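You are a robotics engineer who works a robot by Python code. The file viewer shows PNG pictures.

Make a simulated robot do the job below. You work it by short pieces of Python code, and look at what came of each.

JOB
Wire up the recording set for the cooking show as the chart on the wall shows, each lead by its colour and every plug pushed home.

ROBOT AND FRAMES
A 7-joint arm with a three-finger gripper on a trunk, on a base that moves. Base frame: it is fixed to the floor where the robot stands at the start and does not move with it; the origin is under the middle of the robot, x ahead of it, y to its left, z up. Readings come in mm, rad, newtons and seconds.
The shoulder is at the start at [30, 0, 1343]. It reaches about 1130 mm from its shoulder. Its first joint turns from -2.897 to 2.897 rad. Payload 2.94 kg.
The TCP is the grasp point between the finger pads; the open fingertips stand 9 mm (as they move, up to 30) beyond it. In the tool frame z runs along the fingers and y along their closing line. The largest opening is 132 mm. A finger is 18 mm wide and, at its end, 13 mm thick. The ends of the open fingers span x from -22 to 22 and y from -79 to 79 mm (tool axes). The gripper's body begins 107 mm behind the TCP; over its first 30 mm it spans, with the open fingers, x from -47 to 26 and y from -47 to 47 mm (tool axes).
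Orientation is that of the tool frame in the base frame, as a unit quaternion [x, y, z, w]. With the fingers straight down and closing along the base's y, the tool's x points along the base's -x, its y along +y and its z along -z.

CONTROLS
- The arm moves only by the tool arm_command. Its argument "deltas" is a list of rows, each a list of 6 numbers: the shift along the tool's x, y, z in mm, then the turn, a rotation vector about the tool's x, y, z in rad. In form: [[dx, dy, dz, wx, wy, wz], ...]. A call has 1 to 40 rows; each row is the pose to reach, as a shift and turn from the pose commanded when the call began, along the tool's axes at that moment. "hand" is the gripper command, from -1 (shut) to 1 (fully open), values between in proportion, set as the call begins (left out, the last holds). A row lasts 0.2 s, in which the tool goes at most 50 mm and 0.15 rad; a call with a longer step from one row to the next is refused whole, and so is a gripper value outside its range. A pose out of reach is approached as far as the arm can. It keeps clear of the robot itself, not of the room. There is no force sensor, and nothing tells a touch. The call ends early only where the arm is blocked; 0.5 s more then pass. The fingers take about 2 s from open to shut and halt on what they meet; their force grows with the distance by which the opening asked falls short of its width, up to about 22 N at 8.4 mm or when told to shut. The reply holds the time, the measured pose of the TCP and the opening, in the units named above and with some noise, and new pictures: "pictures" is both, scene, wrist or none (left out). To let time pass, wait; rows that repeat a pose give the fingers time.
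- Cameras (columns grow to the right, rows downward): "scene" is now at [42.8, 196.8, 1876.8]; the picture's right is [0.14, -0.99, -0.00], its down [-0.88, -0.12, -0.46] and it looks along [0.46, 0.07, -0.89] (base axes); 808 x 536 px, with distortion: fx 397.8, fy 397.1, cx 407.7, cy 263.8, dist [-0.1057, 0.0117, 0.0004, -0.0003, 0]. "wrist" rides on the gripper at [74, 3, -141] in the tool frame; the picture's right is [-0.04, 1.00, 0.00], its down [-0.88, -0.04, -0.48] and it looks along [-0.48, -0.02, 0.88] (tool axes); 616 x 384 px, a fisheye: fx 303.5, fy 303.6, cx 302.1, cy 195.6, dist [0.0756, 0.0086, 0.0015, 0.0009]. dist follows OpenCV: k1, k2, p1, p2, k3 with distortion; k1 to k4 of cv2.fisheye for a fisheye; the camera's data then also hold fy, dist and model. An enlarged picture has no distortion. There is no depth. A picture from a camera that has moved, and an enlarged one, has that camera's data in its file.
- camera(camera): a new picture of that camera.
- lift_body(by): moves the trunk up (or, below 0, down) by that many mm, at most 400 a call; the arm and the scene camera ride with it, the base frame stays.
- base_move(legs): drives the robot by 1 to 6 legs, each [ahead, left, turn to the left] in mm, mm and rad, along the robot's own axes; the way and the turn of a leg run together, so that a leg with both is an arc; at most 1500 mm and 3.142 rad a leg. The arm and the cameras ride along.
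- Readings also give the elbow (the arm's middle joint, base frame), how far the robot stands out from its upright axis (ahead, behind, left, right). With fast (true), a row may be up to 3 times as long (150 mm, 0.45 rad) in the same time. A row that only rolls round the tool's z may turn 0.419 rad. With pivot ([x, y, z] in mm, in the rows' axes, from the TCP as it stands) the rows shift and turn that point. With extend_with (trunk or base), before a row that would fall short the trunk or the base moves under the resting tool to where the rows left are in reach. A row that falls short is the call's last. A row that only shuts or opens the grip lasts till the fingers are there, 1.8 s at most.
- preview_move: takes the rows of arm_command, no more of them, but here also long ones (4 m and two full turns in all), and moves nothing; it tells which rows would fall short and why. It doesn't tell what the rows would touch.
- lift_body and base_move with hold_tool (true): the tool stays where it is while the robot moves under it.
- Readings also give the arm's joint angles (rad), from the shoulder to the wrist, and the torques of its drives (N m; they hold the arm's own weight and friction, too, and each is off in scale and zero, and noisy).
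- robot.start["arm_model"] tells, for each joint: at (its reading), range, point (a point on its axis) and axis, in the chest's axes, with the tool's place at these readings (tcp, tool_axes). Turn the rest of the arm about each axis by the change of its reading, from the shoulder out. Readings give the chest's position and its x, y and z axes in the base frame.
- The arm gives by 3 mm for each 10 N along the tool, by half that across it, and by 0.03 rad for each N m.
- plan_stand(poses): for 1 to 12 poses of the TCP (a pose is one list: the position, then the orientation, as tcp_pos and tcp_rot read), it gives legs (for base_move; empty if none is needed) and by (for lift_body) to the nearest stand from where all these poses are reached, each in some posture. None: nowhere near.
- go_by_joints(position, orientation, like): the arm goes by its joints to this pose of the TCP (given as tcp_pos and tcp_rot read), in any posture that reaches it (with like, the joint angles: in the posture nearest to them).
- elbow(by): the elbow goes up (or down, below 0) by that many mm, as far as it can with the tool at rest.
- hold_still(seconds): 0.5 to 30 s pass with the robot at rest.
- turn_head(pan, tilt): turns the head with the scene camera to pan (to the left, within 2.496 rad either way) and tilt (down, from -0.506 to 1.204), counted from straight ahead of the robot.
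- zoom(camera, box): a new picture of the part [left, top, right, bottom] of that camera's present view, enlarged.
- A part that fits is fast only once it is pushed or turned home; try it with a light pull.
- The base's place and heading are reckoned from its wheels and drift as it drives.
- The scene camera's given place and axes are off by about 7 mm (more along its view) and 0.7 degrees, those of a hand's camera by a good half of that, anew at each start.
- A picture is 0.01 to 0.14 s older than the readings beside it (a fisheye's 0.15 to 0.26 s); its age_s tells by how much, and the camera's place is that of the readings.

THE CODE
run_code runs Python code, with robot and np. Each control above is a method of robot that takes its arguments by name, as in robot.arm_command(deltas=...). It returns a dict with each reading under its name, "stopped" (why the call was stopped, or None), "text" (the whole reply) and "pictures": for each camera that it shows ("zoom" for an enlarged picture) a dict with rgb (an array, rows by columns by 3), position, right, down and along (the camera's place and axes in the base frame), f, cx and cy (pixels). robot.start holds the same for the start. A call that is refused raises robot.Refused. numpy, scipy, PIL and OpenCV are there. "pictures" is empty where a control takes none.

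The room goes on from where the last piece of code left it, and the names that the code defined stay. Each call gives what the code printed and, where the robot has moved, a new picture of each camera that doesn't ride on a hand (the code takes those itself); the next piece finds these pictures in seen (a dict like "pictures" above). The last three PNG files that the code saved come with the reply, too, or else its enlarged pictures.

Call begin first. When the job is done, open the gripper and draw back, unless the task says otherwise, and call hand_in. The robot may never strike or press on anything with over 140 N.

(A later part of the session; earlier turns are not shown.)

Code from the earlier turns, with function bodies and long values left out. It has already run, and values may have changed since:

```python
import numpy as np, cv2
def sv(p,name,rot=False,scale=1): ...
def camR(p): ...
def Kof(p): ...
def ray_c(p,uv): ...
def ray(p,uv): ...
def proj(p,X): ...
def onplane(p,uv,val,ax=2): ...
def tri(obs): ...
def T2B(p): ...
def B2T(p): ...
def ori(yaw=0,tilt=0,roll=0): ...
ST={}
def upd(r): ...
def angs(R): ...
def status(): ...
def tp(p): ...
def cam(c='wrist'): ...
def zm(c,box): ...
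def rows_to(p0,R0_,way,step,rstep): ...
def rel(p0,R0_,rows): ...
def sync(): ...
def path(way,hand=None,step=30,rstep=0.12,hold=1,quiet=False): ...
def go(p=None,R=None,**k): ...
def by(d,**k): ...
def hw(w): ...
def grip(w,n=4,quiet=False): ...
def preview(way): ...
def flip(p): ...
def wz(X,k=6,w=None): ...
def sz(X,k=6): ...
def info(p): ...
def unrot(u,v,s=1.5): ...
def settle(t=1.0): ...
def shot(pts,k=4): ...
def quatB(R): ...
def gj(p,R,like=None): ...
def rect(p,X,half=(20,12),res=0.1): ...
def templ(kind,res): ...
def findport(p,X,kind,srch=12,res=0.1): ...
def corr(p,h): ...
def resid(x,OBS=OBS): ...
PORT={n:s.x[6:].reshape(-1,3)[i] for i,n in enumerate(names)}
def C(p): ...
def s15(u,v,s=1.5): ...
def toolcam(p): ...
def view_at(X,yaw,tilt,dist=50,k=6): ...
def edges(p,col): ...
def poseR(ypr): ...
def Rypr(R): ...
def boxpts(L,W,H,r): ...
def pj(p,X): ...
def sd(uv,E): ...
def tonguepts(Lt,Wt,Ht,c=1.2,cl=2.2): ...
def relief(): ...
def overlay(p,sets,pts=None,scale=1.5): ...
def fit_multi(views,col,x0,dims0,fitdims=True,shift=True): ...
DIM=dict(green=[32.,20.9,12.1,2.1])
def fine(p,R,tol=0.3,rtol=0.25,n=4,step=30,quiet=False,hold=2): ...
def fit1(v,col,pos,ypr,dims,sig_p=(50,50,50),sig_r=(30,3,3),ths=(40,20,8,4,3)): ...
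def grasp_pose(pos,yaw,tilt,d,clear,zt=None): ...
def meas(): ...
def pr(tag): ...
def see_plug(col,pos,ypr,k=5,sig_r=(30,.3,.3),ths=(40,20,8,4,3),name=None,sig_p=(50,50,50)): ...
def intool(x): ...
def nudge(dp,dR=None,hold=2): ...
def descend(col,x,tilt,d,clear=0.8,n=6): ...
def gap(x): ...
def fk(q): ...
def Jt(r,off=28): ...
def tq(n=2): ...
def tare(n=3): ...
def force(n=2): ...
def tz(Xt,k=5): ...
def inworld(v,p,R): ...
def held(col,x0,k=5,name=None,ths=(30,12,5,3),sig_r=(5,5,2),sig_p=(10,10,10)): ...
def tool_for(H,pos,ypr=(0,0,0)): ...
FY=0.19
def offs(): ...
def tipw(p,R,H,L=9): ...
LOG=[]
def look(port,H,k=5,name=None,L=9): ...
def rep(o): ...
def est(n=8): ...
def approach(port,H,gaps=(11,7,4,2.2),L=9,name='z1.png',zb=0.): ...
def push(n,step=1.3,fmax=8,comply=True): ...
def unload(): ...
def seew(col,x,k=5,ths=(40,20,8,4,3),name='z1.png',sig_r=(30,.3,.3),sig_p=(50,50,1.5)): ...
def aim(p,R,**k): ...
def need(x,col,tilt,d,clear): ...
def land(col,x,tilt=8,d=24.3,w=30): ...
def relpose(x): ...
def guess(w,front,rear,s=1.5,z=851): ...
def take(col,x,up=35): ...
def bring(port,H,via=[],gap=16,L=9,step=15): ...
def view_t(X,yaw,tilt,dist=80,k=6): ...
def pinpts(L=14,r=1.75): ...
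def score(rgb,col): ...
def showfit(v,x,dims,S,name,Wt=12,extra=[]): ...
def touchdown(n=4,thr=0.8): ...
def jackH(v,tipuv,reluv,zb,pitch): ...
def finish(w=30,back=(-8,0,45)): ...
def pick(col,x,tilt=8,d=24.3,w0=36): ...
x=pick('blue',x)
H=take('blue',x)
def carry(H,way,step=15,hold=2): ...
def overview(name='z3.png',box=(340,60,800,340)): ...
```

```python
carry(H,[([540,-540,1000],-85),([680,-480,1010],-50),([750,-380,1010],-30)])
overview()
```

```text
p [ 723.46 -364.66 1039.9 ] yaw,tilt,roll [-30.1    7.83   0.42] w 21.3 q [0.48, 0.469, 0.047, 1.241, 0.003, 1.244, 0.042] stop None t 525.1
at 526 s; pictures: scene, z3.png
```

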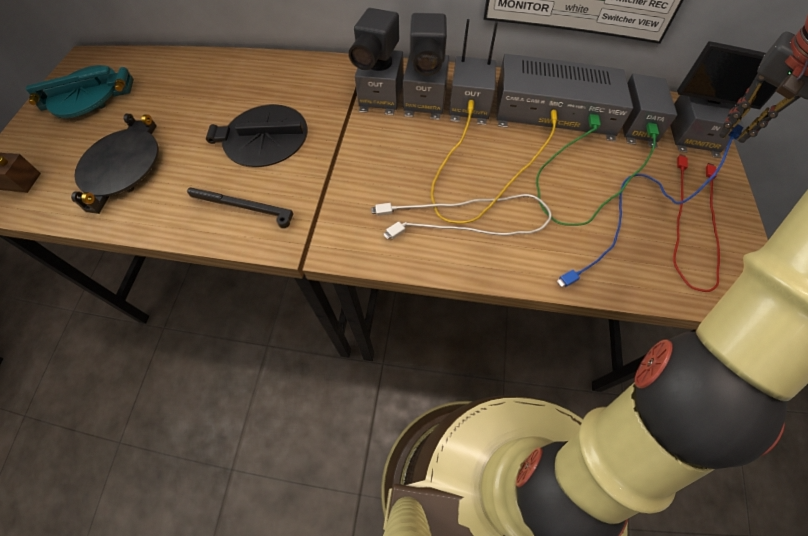

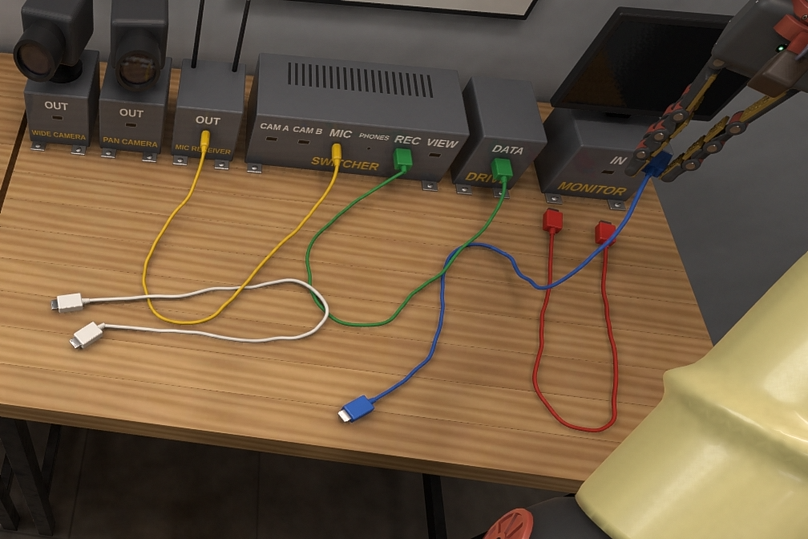

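```python
carry(H,[([660,-380,1120],-25),([640,-320,1200],-20)])
overview('z1.png')
carry(H,[([680,-120,1170],-5),([740,10,1060],0)])
overview()
```

```text
p [ 611.14 -309.35 1228.  ] yaw,tilt,roll [-19.62   7.93  -0.06] w 21.3 q [0.497, 0.232, -0.051, 1.258, 0.024, 1.56, -0.154] stop None t 529.7
p [ 710.48   11.17 1090.1 ] yaw,tilt,roll [-0.04  8.23  0.39] w 21.3 q [-0.082, 0.211, 0.098, 1.442, -0.003, 1.243, 0.082] stop None t 537.1
at 538 s; pictures: scene, z1.png, z3.png
```

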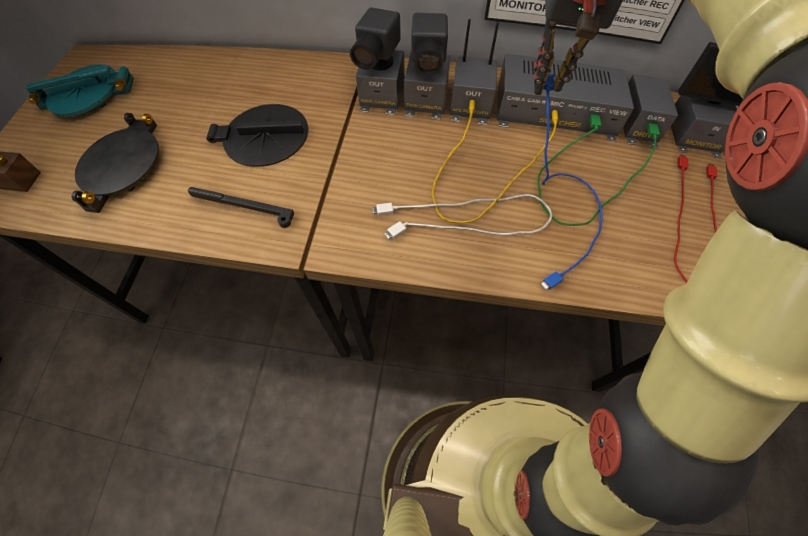

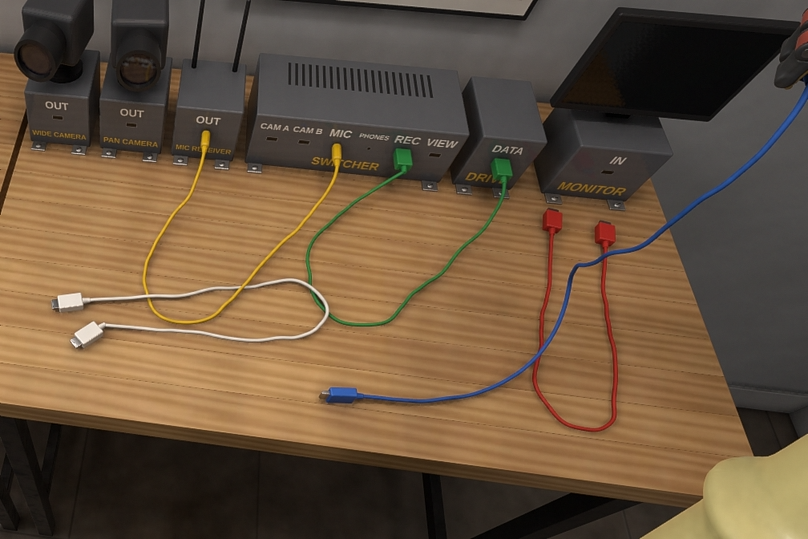

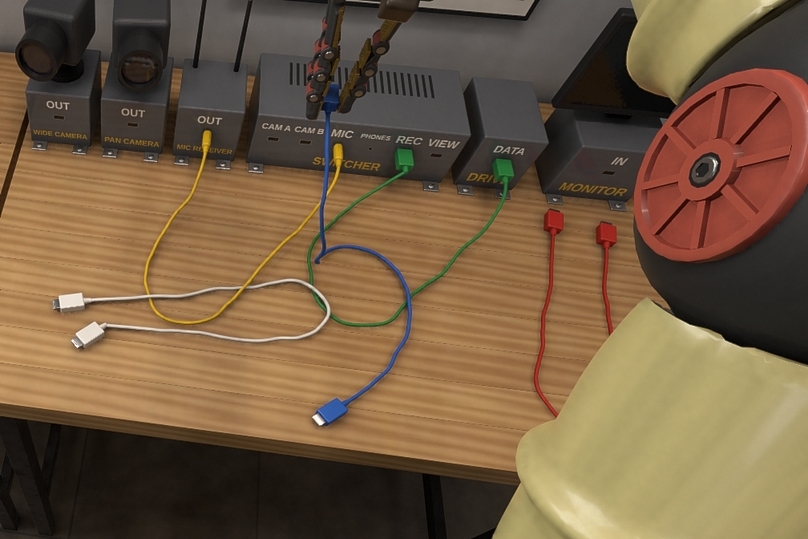

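```python
carry(H,[([800,50,980],0)])
overview('z2.png')
bring('CAMA',H)
H2,e=held('blue',H,sig_r=(2,3,1)); print(H,H2,e)
overview()
```

```text
p [ 768.98   49.62 1007.6 ] yaw,tilt,roll [0.41 7.86 0.17] w 21.3 q [-0.138, 0.368, 0.138, 1.353, -0.014, 1.138, 0.134] stop None t 539.9
p [808.15  27.4  916.2 ] yaw,tilt,roll [0.41 7.86 0.17] w 21.3 q [-0.099, 0.482, 0.194, 1.319, -0.009, 1.004, 0.093] stop None t 542.3
rot err [-0.08 -0.01 -0.01] [14.74  0.94  1.08] 0.9607120156288147
[ 26.14  -0.8  -31.75  -0.21  -7.9   -0.16] [ 26.42  -0.8  -32.01  -0.63  -7.16   0.31] 0.7300131849536627
at 543 s; pictures: scene, z2.png, z1.png, z3.png
```

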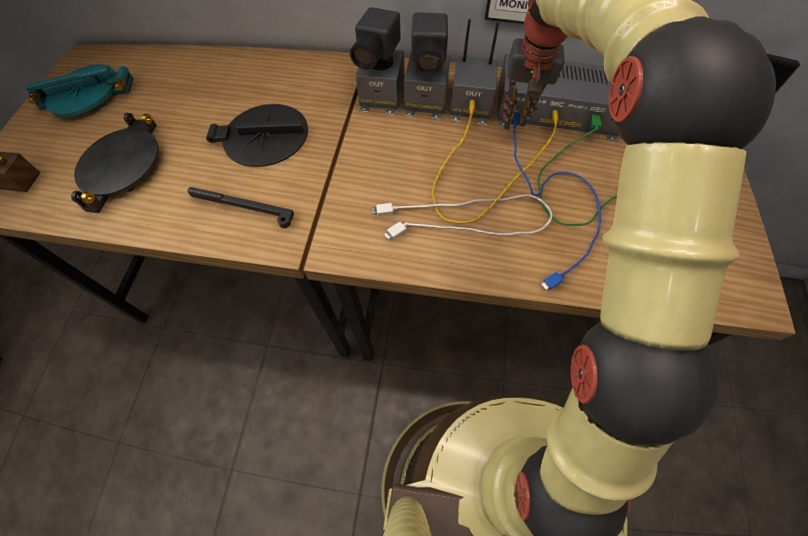

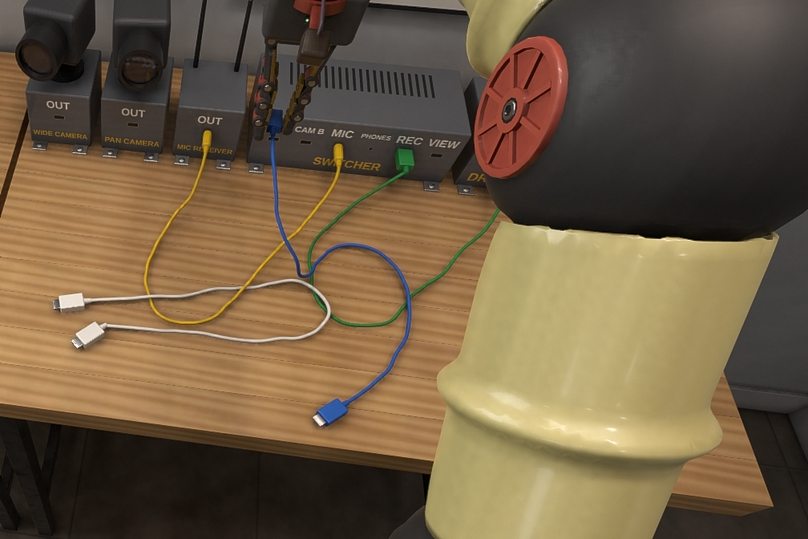

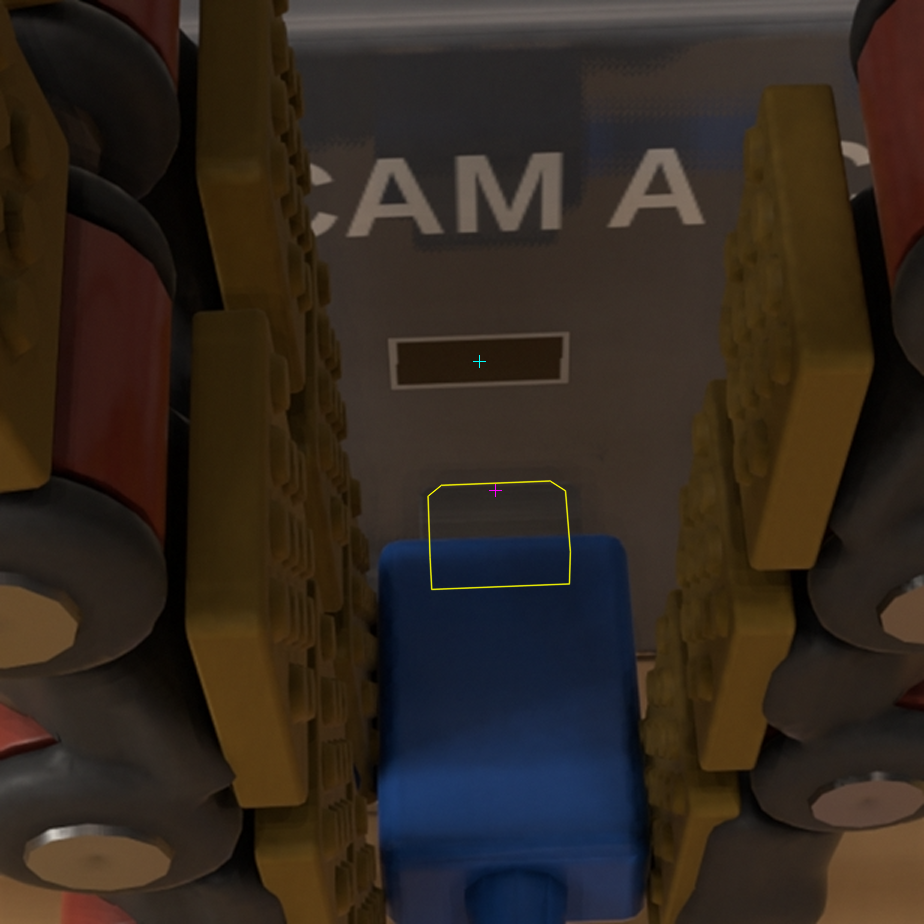

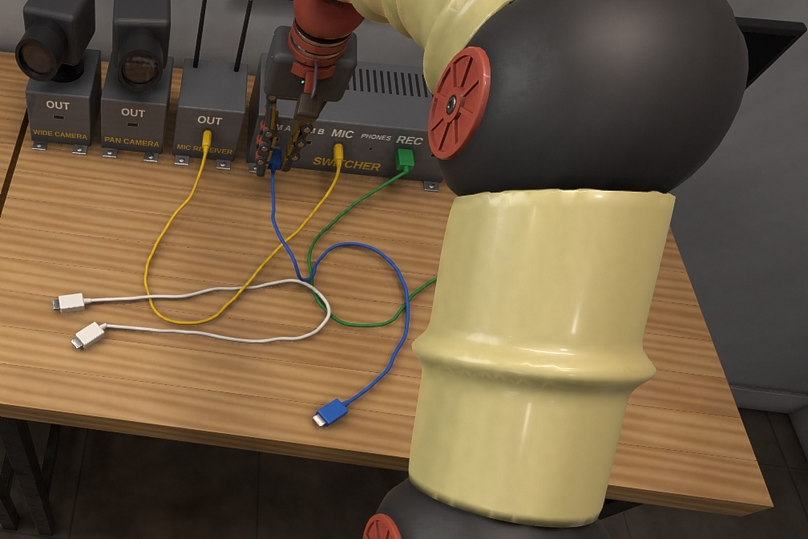

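```python
approach('CAMA',H,gaps=(12,9.5,7,4.5,2.5),zb=-0.2)
ST['u0']=ST['cp'][0]; ST['F']=np.zeros(3); ST['g0']=est()[0]
push(5,fmax=6)
o=look('CAMA',H,name='z1.png')
```

```text
gap,left,up [12.63 -0.05 -0.03] s 0.95 [0.43 7.9  0.2 ]
gap,left,up [ 9.23 -0.3   1.08] s 0.96 [0.4  7.89 0.24]
gap,left,up [ 6.84 -0.22  0.93] s 0.95 [0.43 7.87 0.2 ]
gap,left,up [ 4.59 -0.3  -0.16] s 0.90 [0.4  7.89 0.16]
gap,left,up [ 2.81  0.99 -0.01] s 0.84 [0.42 7.88 0.22]
 fix [2.55 0.35 0.51] s 0.83
adv 1.3 F [-0.08  0.03 -0.16] read-cp [-0.42 -0.72 -1.1 ] [0.41 7.86 0.17] w 21.3
adv 2.6 F [ 0.05  0.02 -0.34] read-cp [-0.28 -1.64  0.2 ] [0.41 7.86 0.17] w 21.3
adv 3.9 F [ 0.01  0.51 -1.53] read-cp [-0.6  -0.42  0.9 ] [0.53 7.75 0.17] w 21.3
adv 5.2 F [-2.19  0.06 -1.09] read-cp [-0.65 -0.8   0.4 ] [0.52 7.63 0.18] w 21.3
adv 6.5 F [-3.14 -0.02 -0.68] read-cp [-1.2  -1.58  0.5 ] [0.52 7.63 0.18] w 21.3
at 557 s; pictures: scene, z1.png
```

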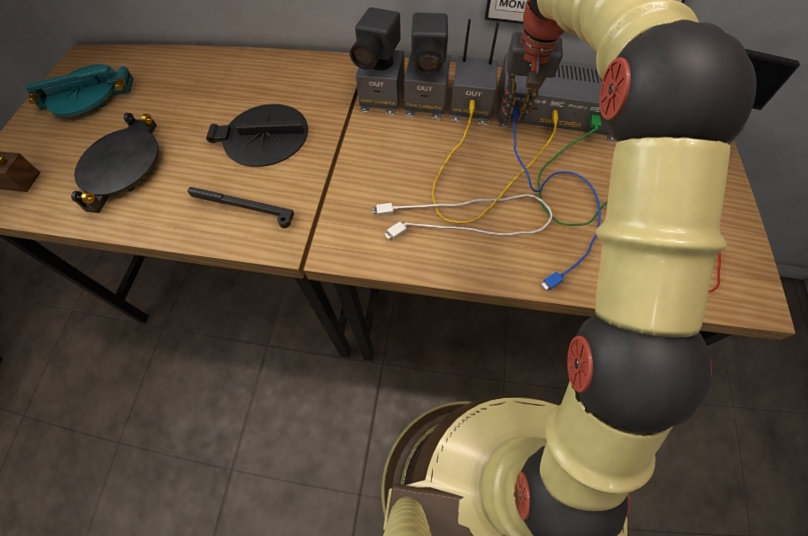

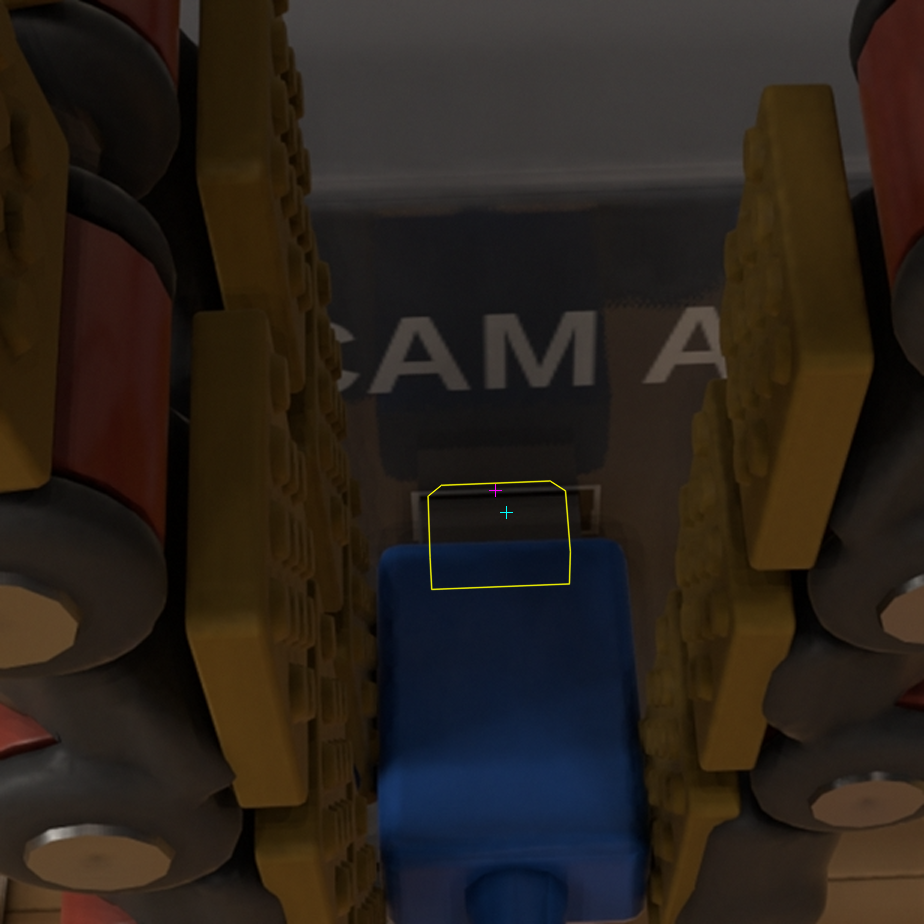

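```python
push(12,fmax=16)
unload()
grip(36,n=3)
by([-12,0,25],step=10,hold=1)
def tilted_for(pos,tilt,back=37.,up=14.):
    return np.array(pos,float)+[-back,0,up],ori(FY,tilt)
TL=40
print(preview([tilted_for(PORT['CAMA']+[-20,0,25],TL),tilted_for(PORT['CAMA'],TL),tilted_for(PORT['CAMA']+[-60,0,30],TL),tilted_for(PORT['PAN']+[-60,0,30],TL),tilted_for(PORT['PAN'],TL),tilted_for(PORT['WIDE'],TL)]))
```

```text
adv 7.8 F [-4.83 -0.35 -0.8 ] read-cp [-2.51 -1.16  0.8 ] [0.52 7.52 0.2 ] w 21.3
adv 9.1 F [-6.23 -0.37 -1.  ] read-cp [-3.52 -1.23  0.9 ] [0.52 7.52 0.2 ] w 21.3
adv 10.4 F [-7.79 -0.94 -1.44] read-cp [-2.51 -0.5   1.3 ] [0.41 7.41 0.22] w 21.3
adv 11.7 F [-11.63  -1.04  -1.06] read-cp [-3.69  0.09  0.3 ] [0.4  7.17 0.13] w 21.3
adv 13.0 F [-13.46  -1.04  -0.68] read-cp [-5.22 -0.99  0.3 ] [0.4  7.05 0.14] w 21.3
adv 14.3 F [-9.59 -1.14 -1.18] read-cp [-2.31 -0.47 -0.2 ] [0.4  7.28 0.12] w 21.3
adv 15.6 F [-10.61  -0.95  -0.61] read-cp [-1.83 -0.76 -0.2 ] [0.4  7.28 0.12] w 21.3
adv 16.9 F [-11.34  -0.75  -0.35] read-cp [-3.06 -0.87 -0.1 ] [0.51 7.28 0.11] w 21.3
adv 18.2 F [-16.55  -1.37  -0.43] read-cp [-4.16 -0.92  0.  ] [0.51 6.93 0.03] w 21.3
unloaded [-1.14 -0.62  1.75] adv 12.4
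p [834.71  29.51 916.7 ] yaw,tilt,roll [0.54 8.11 0.25] w 36.3 q [-0.098, 0.55, 0.169, 1.234, -0.009, 1.044, 0.091] stop None t 576.6
p [821.7   29.47 943.8 ] yaw,tilt,roll [0.54 8.11 0.25] w 36.3 q [-0.099, 0.508, 0.162, 1.253, -0.009, 1.073, 0.093] stop None t 577.6
every row is in reach
at 578 s; pictures: scene
```

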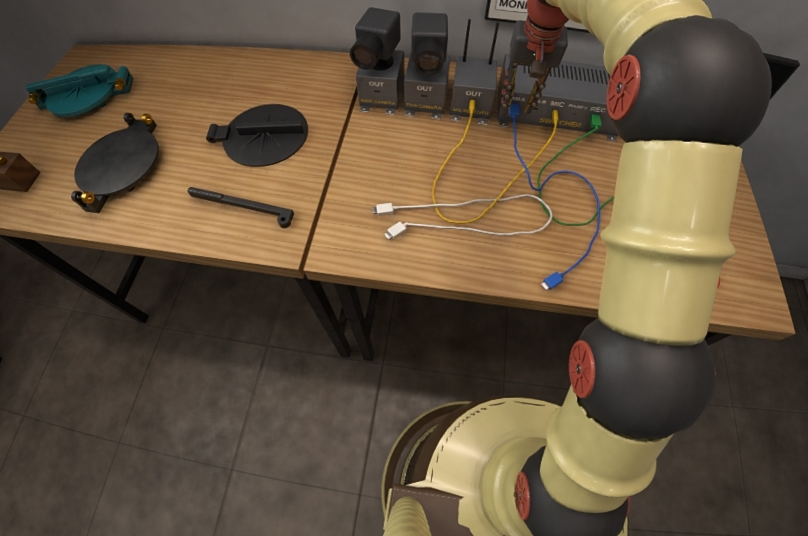

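```python
p,R=tilted_for(PORT['CAMA']+[-18,0,18],TL,39,14)
aim(ST['p']+[-25,0,0],ori(FY,15),step=15,hold=0,quiet=True)
aim(p,R,step=15,hold=2); settle(.5)
x=np.r_[PORT['CAMA'],FY,0,0]
x,e=seew('blue',x,sig_p=(1,50,50),sig_r=(1,.5,.5)); print(x,e,angs(ST['wR']))
```

```text
p [806.3  27.8 920.9] yaw,tilt,roll [-0.05 40.   -0.04] w 36.3 q [-0.129, 0.138, 0.442, 1.672, -0.415, 0.209, 0.506] stop None t 579.7
[863.43  28.06 891.28   0.18  -1.01  -0.09] 1.270201489105911 [-0.15 39.75 -0.24]
at 580 s; pictures: scene, z1.png
```

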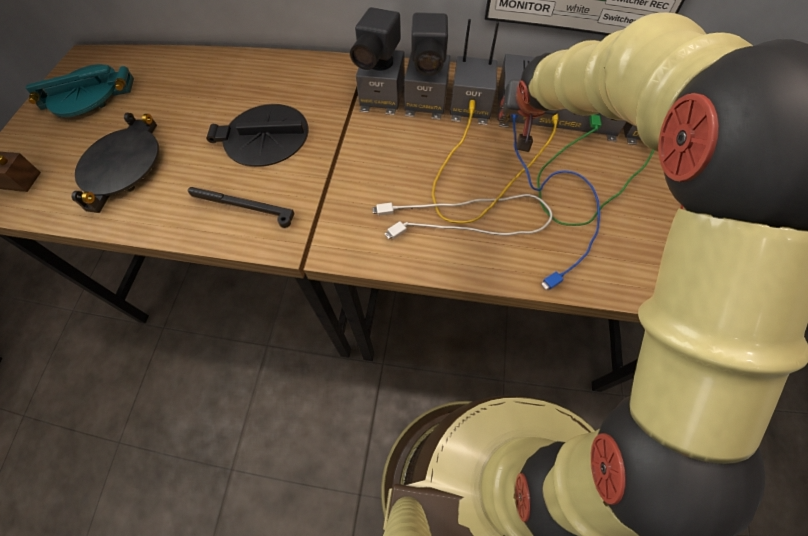

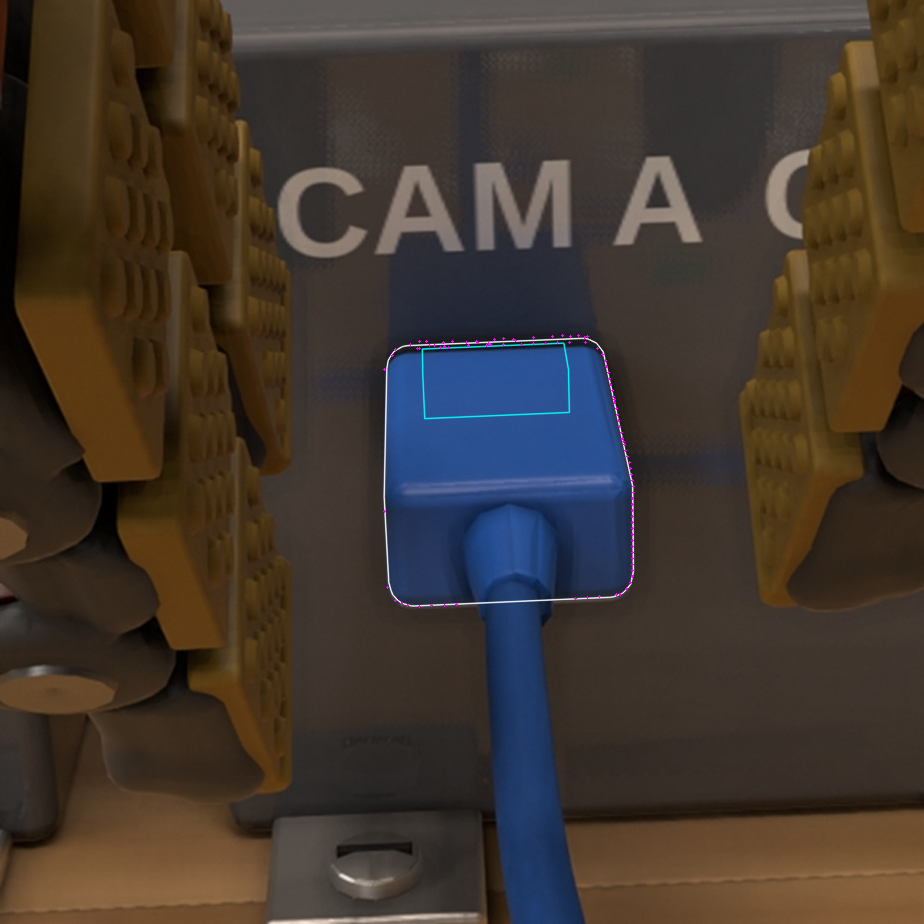

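```python
im=ST['q']['rgb']
for n,(a,b) in dict(top=(500,370),refl=(500,300),rear=(430,560),face=(700,560)).items(): print(n,im[int(b/1.5),int(a/1.5)])
_score2=score
def score(rgb,col):
    if col=='blue' and ST.get('abs'):
        a=cv2.GaussianBlur(rgb.astype(np.float32),(0,0),0.7); return a[...,2]-a[...,0]-ST['abs']
    if col=='red' and ST.get('abs'):
        a=cv2.GaussianBlur(rgb.astype(np.float32),(0,0),0.7); return a[...,0]-1.6*a[...,1]-ST['abs']
    return _score2(rgb,col)
ST['abs']=30
x,e=seew('blue',np.r_[PORT['CAMA'],FY,0,0],sig_p=(1,50,50),sig_r=(1,.5,.5)); print(x,e,angs(ST['wR']))
def need_t(x,extra=(0,0,0)):
    p,R=tilted_for(x[:3]+np.array(extra),TL,39,14); return p-ST['wp'],R@ST['wR'].T
dp,dR=need_t(x,(-7,0,6)); nudge(dp,dR)
x,e=seew('blue',x,sig_p=(1,50,50),sig_r=(1,.5,.5)); print(x,e,need_t(x)[0],angs(ST['wR']))
tare()
for i in range(3):
    dp,dR=need_t(x)
    if np.abs(dp).max()<0.6: break
    nudge(dp); x,e=seew('blue',x,sig_p=(1,50,50),sig_r=(1,.5,.5),ths=(15,6,3)); print(x,e,need_t(x)[0],angs(ST['wR']),force(1),ST['r']['joint angles'])
```

```text
top [ 43  83 151]
refl [36 41 55]
rear [39 57 95]
face [62 51 44]
[864.26  28.31 890.13   0.68  -3.23   0.  ] 0.6345679056592096 [-0.15 39.75 -0.24]
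[864.38  28.5  888.3    0.72  -3.35  -0.02] 0.6782117615184269 [ 7.    0.13 -5.11] [ 0.39 40.22  0.2 ]
[864.51  28.86 889.86   0.61  -3.47   0.11] 0.6127579175973631 [ 0.21  0.6  -0.82] [ 0.34 40.21  0.29] [ 0.51  0.12 -0.63] [-0.119, 0.194, 0.438, 1.641, -0.384, 0.178, 0.468]
[863.95  28.38 888.4    0.49  -3.37   0.14] 0.6565682420882899 [ 1.01 -0.13 -0.43] [ 0.25 40.19  0.38] [ 0.58  0.11 -0.63] [-0.12, 0.194, 0.44, 1.639, -0.389, 0.178, 0.473]
[863.45  28.07 888.94   0.54  -3.2    0.07] 0.6956944763185391 [-0.93 -0.51  0.27] [ 0.35 40.13  0.33] [ 0.91 -0.07 -0.93] [-0.12, 0.197, 0.44, 1.635, -0.391, 0.178, 0.475]
at 587 s; pictures: scene, z1.png
```

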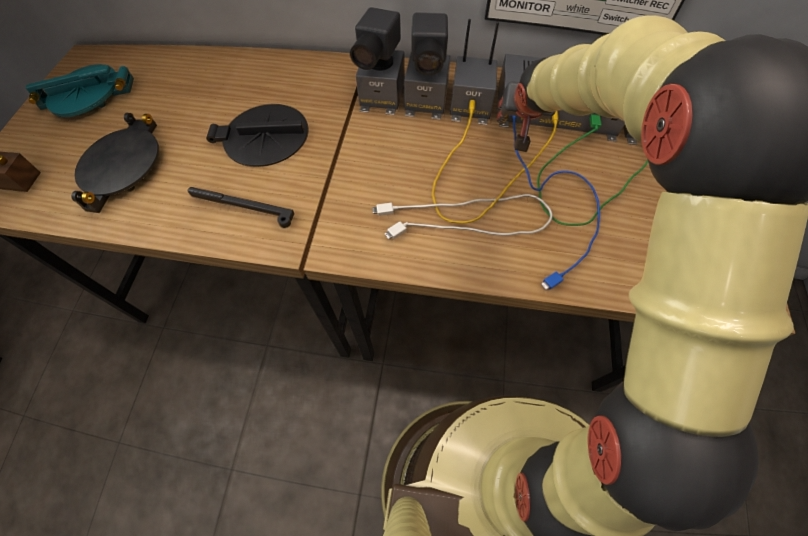

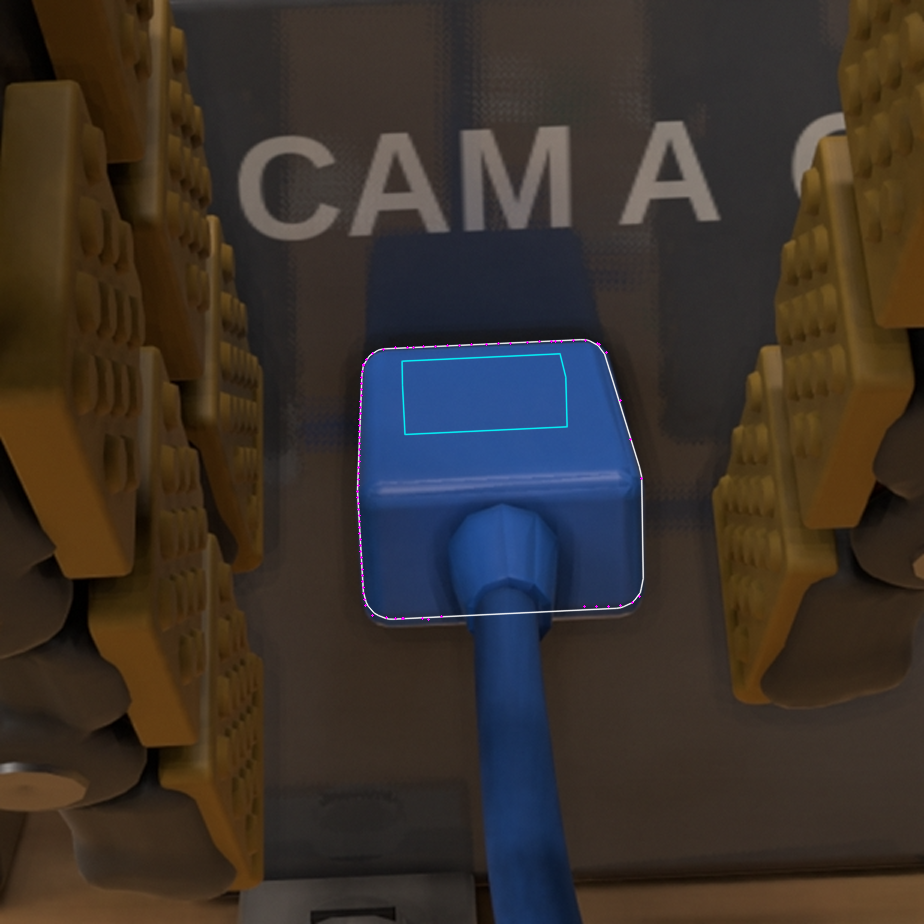

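```python
x[3:]=[FY,0,0]; H=relpose(x); H[1]=-0.75; print(H)
tare(); grip(0,n=5); print(force())
ST['u0']=ST['cp'][0]; cz=ST['cp'].copy()
def pull(n,fmax=19,step=1.4):
    F=force(1)
    for i in range(n):
        d=np.array([-step,0,0.])
        if abs(F[1])>2: d[1]=np.clip(F[1]*0.1,-.6,.6)
        if abs(F[2])>2.5: d[2]=np.clip(F[2]*0.15,-.6,.6)
        nudge(d); F=force(1); print('adv %.1f'%(ST['cp'][0]-ST['u0']),'F',F,'read-cp',ST['p']-ST['cp'],'w',ST['r']['width'])
        if F[0]>fmax: return False
        if ST['u0']-ST['cp'][0]>11 and abs(F[0])<1.5: return True
ok=pull(12)
H2,e=held('blue',H,sig_r=(2,3,1),name='z1.png'); print(ok,H2,e)
```

```text
[ 20.26  -0.75 -35.03  -0.2  -40.13  -0.46]
p [825.91  29.06 903.3 ] yaw,tilt,roll [ 0.38 40.13  0.15] w 21.2 q [-0.12, 0.199, 0.438, 1.635, -0.387, 0.18, 0.469] stop None t 589.3
[ 0.12  0.13 -0.35]
adv -1.4 F [ 5.21 -0.74  0.44] read-cp [ 1.13 -1.02  1.2 ] w 21.2
adv -2.8 F [ 8.28 -0.78  0.37] read-cp [ 2.51 -1.12  1.2 ] w 21.2
adv -4.2 F [11.21 -0.53 -0.26] read-cp [ 3.81 -1.1   1.1 ] w 21.2
adv -5.6 F [10.39 -0.2   0.31] read-cp [ 3.82 -1.82  0.5 ] w 21.2
adv -7.0 F [-4.35  0.13  4.26] read-cp [-1.43 -0.89  1.9 ] w 21.2
adv -8.4 F [-0.96  0.52  0.93] read-cp [-0.74 -1.35  1.5 ] w 21.2
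adv -9.8 F [-0.84  0.16  0.77] read-cp [ 0.58 -2.15  0.6 ] w 21.2
adv -11.2 F [-1.02  0.03  0.89] read-cp [-1.36 -0.6   0.7 ] w 21.2
True [ 21.76  -0.77 -38.1   -1.2  -43.51  -0.39] 0.7851430256564492
at 600 s; pictures: scene, z1.png
```

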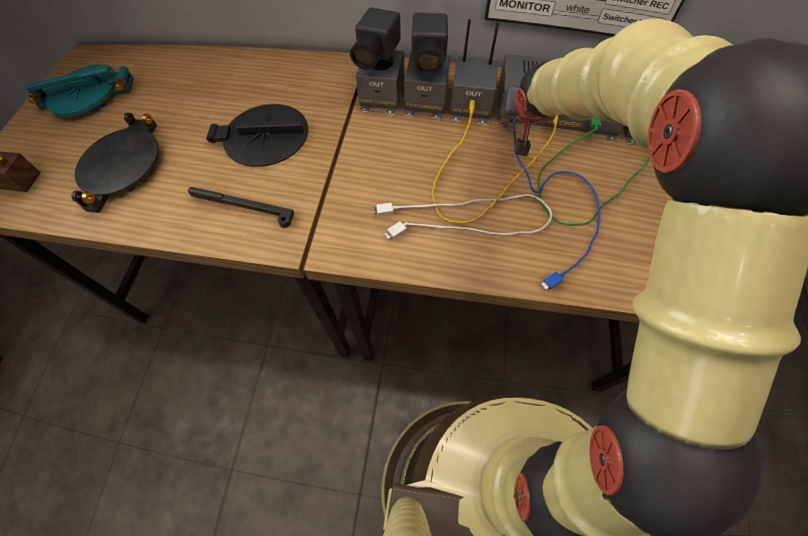

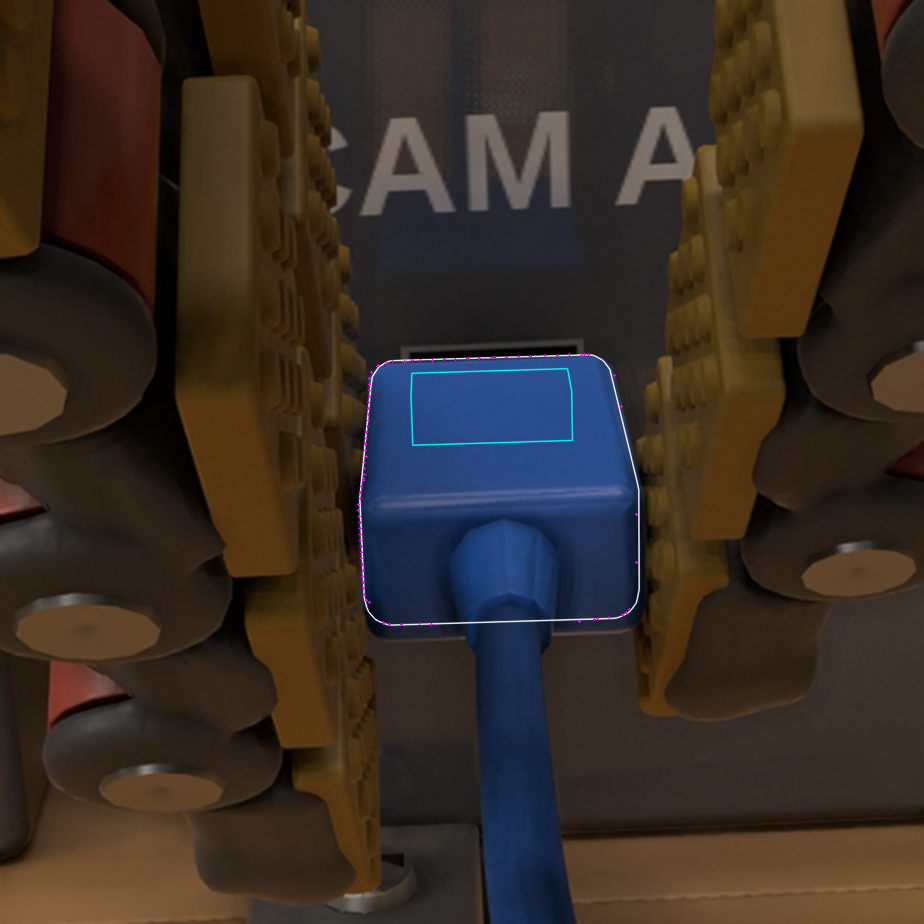

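```python
LOG.clear()
for d in (-12,-3,-3,-3):
    nudge(np.array([d,0,0.])); o=look('CAMA',H,name='z1.png'); print(ST['cp']-cz,est(),o['s'],angs(o['Rw']))
```

```text
[-23.2   0.    0.6] [12.86  0.7   0.03] 0.7904391288757324 [ 0.41 40.1   0.29]
[-26.2   0.    0.6] [15.59  0.46 -0.12] 0.7702997922897339 [ 0.34 40.13  0.27]
[-29.2   0.    0.6] [18.74  0.67  0.37] 0.9449382424354553 [ 0.4  40.11  0.23]
[-32.2   0.    0.6] [22.15  0.4  -0.08] 0.9487708806991577 [ 0.34 40.12  0.22]
at 605 s; pictures: scene, z1.png
```

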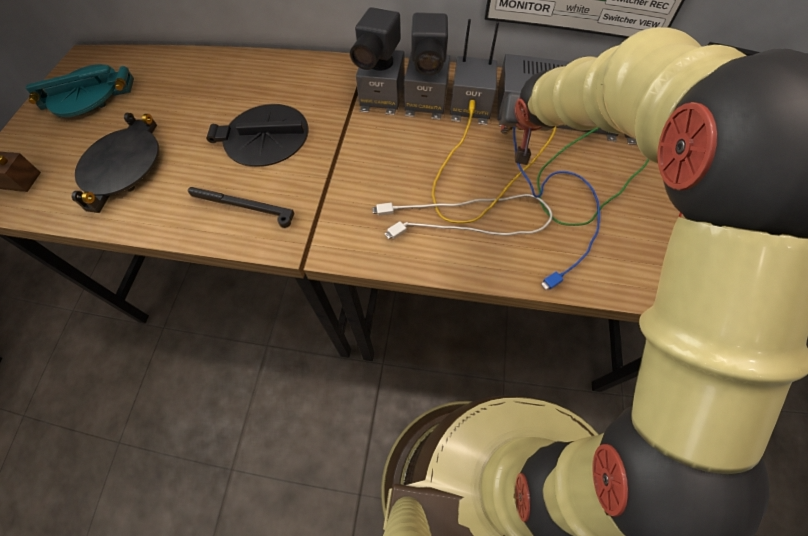

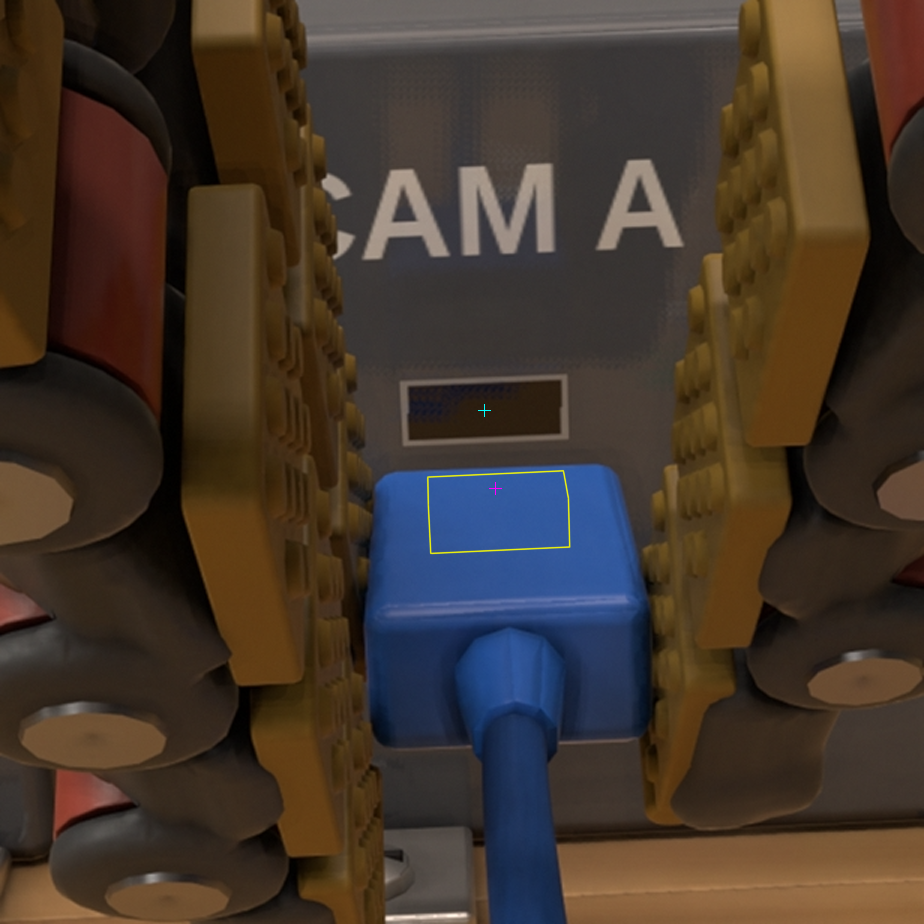

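```python
REF={}
_findport=findport
def hp(im):
    g=im.astype(np.float32).mean(2); return g-cv2.GaussianBlur(g,(0,0),15)
def findport(p,X,kind,srch=12,res=0.1):
    uv,s_,P=_findport(p,X,kind,srch,res); key=round(X[1])
    if s_>0.92:
        REF[key]=hp(rect(p,P+[0,-1,17],(8,9),res)); return uv,s_,P
    if key in REF and s_<0.88:
        t=REF[key]; im=hp(rect(p,np.array(X)+[0,-1,17],(8+srch,9+srch),res)); m=cv2.matchTemplate(im,t,cv2.TM_CCOEFF_NORMED); _,s2,_,(x_,y_)=cv2.minMaxLoc(m)
        if s2>0.6:
            P=np.array([X[0],X[1]-(x_*res-srch),X[2]-(y_*res-srch)]); return proj(p,P),-s2,P
    return uv,s_,P
bring('PAN',H,gap=40,via=[([780,28,895],(0,0,0)),([760,60,935],(0,0,0)),([760,200,935],(0,0,0)),([770,234,895],(0,0,0))])
overview()
```

```text
p [774.76 235.84 901.8 ] yaw,tilt,roll [ 0.42 40.14  0.26] w 21.2 q [-0.497, 0.084, 0.73, 1.393, -0.833, 0.417, 1.178] stop None t 610.4
rot err [ 0.06 -0.05 -0.1 ] [40.07 -0.89  0.75] 0.9713817834854126
at 611 s; pictures: scene, z1.png, z3.png
```

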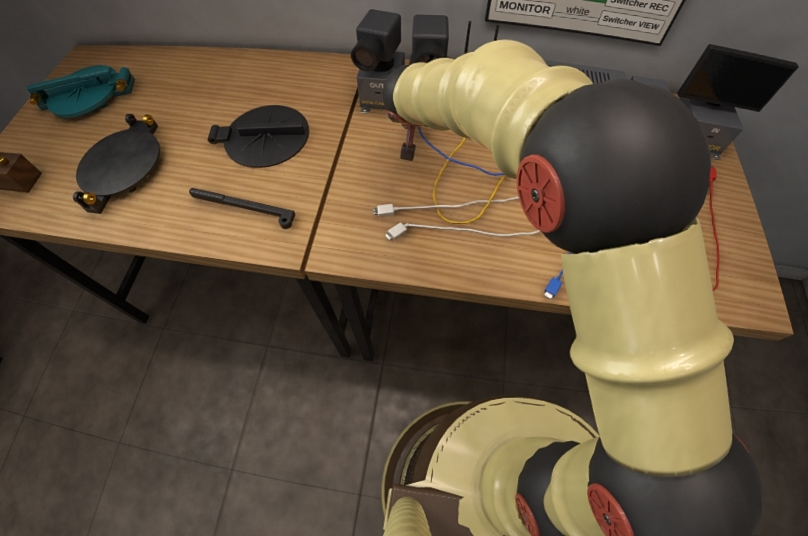

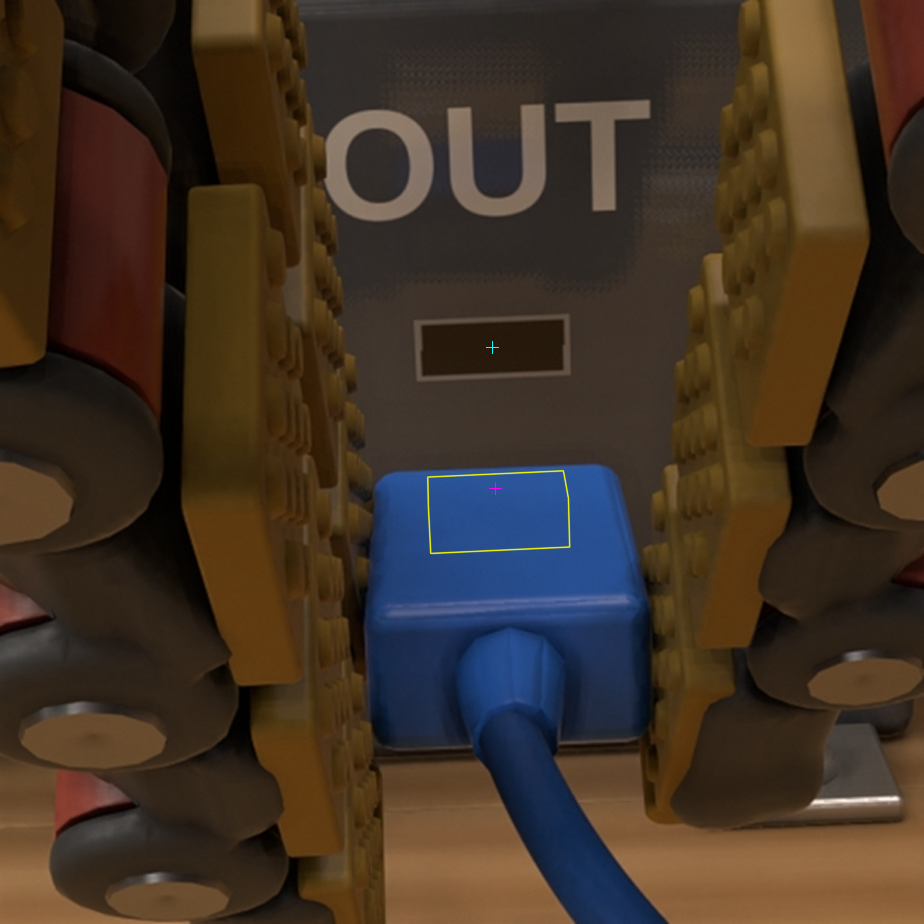

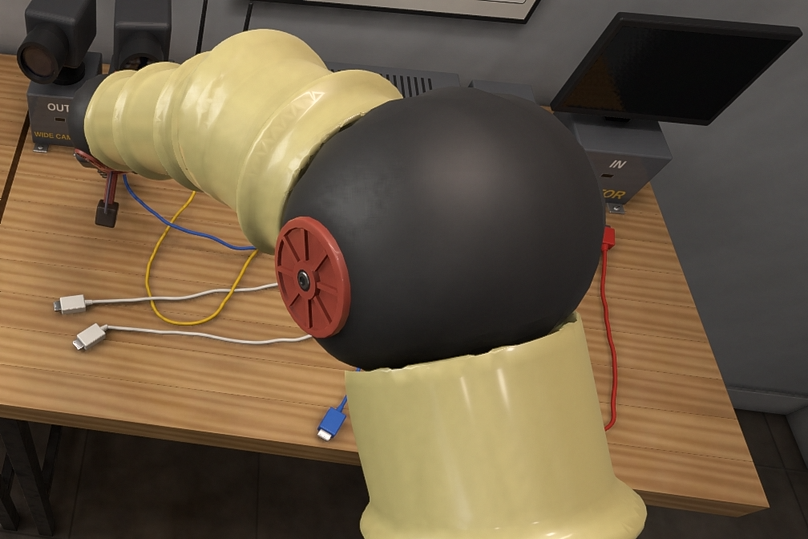

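```python
tare()
for g in (32,25,20):
    d=est(); nudge(np.array([d[0]-g,d[1]*.8,d[2]*.8])); o=look('PAN',H,name='z1.png'); print(est(),o['s'],force(1))
approach('PAN',H,gaps=(14,9,5,2.5))
ST['u0']=ST['cp'][0]; ST['F']=np.zeros(3); ST['g0']=est()[0]
push(5,fmax=6)
o=look('PAN',H,name='z1.png'); print(est(3),o['s'])
```

```text
[32.39 -0.28 -0.49] 0.9576927423477173 [ 1.09 -0.11 -0.77]
[24.92 -0.17  0.64] 0.9527216553688049 [-0.26 -0.18 -0.44]
[19.67  0.56 -1.03] -0.9814244508743286 [ 1.43 -0.15 -1.42]
gap,left,up [14.08  0.07  0.43] s -0.98 [ 0.41 40.11  0.21]
gap,left,up [ 8.92 -0.42 -0.74] s -0.98 [ 0.46 40.17  0.26]
gap,left,up [4.84 0.15 0.16] s -0.97 [ 0.34 40.17  0.26]
gap,left,up [2.58 0.39 0.47] s -0.97 [ 0.33 40.1   0.26]
adv 1.3 F [ 0.11  0.09 -0.03] read-cp [-0.13 -1.03  0.39] [ 0.31 40.15  0.3 ] w 21.2
adv 2.6 F [ 0.18 -0.11 -0.01] read-cp [ 0.33 -1.41  1.19] [ 0.31 40.15  0.3 ] w 21.2
adv 3.9 F [-0.78  0.05  0.69] read-cp [ 0.47 -1.82  1.09] [ 0.54 40.18  0.21] w 21.2
adv 5.2 F [-2.64  0.09  2.87] read-cp [-0.38 -2.13  1.69] [ 0.53 40.28  0.2 ] w 21.2
adv 6.5 F [-3.54 -0.05  1.58] read-cp [-0.9  -2.3  -0.04] [ 0.42 40.14  0.26] w 21.2
[-3.69  0.64  0.33] -0.9682452082633972
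at 628 s; pictures: scene, z1.png
```

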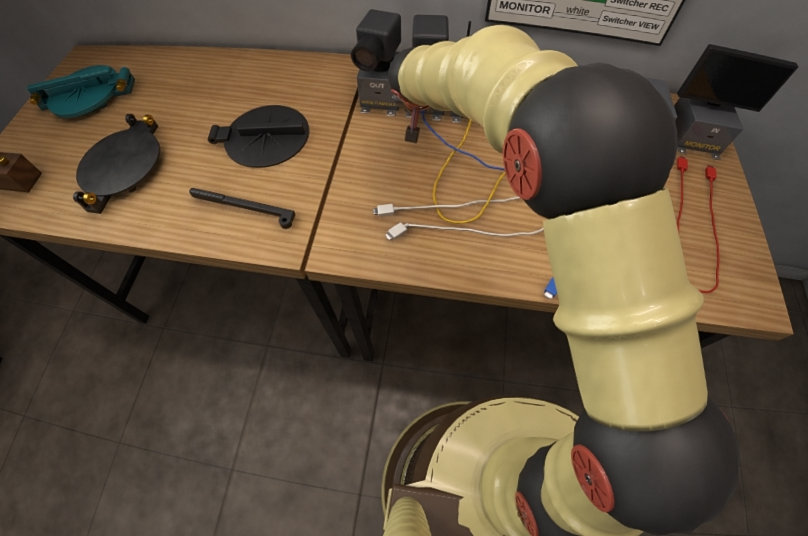

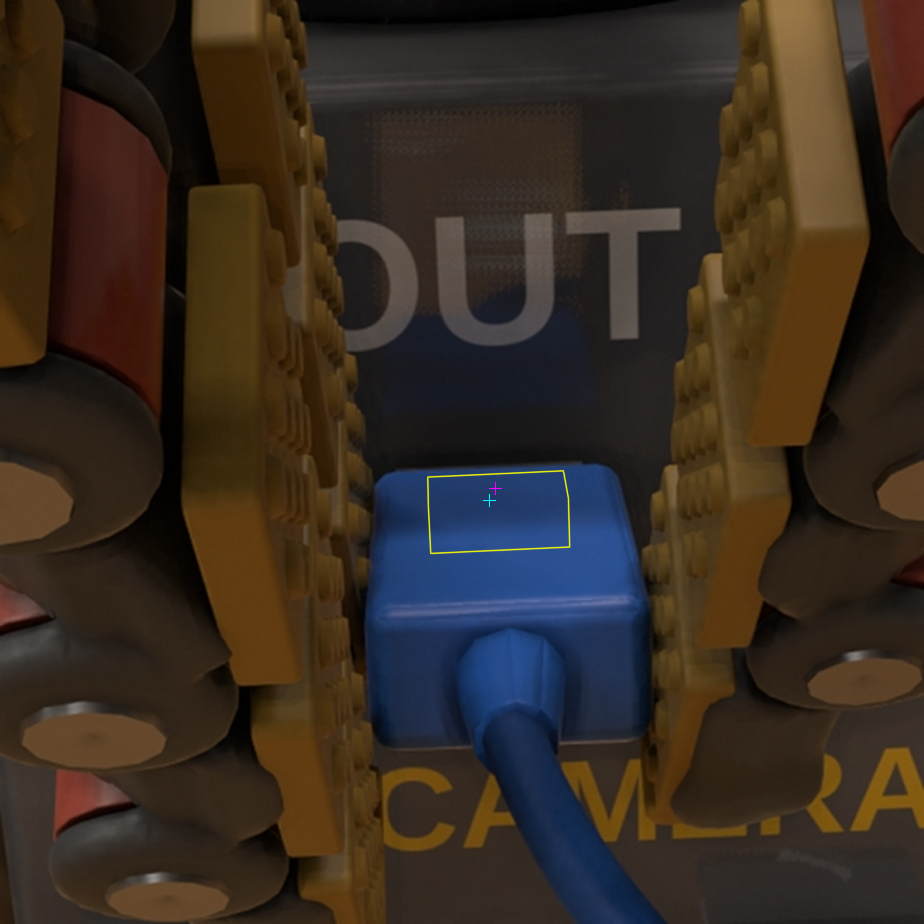

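```python
push(12,fmax=18)
o=look('PAN',H,name='z1.png'); print(o['P']-o['tip'],o['s'])
```

```text
adv 7.8 F [-5.31  0.03  1.65] read-cp [-1.79 -2.28  0.06] [ 0.42 40.14  0.26] w 21.2
adv 9.1 F [-6.39 -0.01  1.68] read-cp [-2.57 -1.78  2.26] [ 0.28 40.03  0.2 ] w 21.2
adv 10.4 F [-7.93  1.36  1.67] read-cp [-3.38 -1.89  2.26] [ 0.38 40.02  0.16] w 21.2
adv 11.7 F [-10.36   1.32   1.96] read-cp [-3.78 -1.06  1.36] [ 0.57 39.94  0.35] w 21.2
adv 13.0 F [-12.99  -1.     2.13] read-cp [-4.25 -1.45  0.96] [ 0.34 39.87  0.07] w 21.2
adv 14.3 F [-8.92 -0.89  1.34] read-cp [-2.67 -0.94  0.66] [ 0.24 39.91  0.1 ] w 21.2
adv 15.6 F [-9.58 -1.46  0.79] read-cp [-2.9  -0.26  1.36] [ 0.13 39.91  0.14] w 21.2
adv 16.9 F [-12.56  -1.96   0.92] read-cp [-4.2  -0.26  1.46] [ 0.24 39.91  0.1 ] w 21.2
adv 18.2 F [-15.42  -2.4    1.04] read-cp [-5.4  -0.28  1.46] [ 0.34 39.76  0.08] w 21.2
adv 19.5 F [-20.06  -1.16   1.16] read-cp [-6.29 -0.02  0.96] [ 0.38 39.66  0.2 ] w 21.2
[-10.4    0.11   0.85] -0.9657845497131348
at 640 s; pictures: scene, z1.png
```

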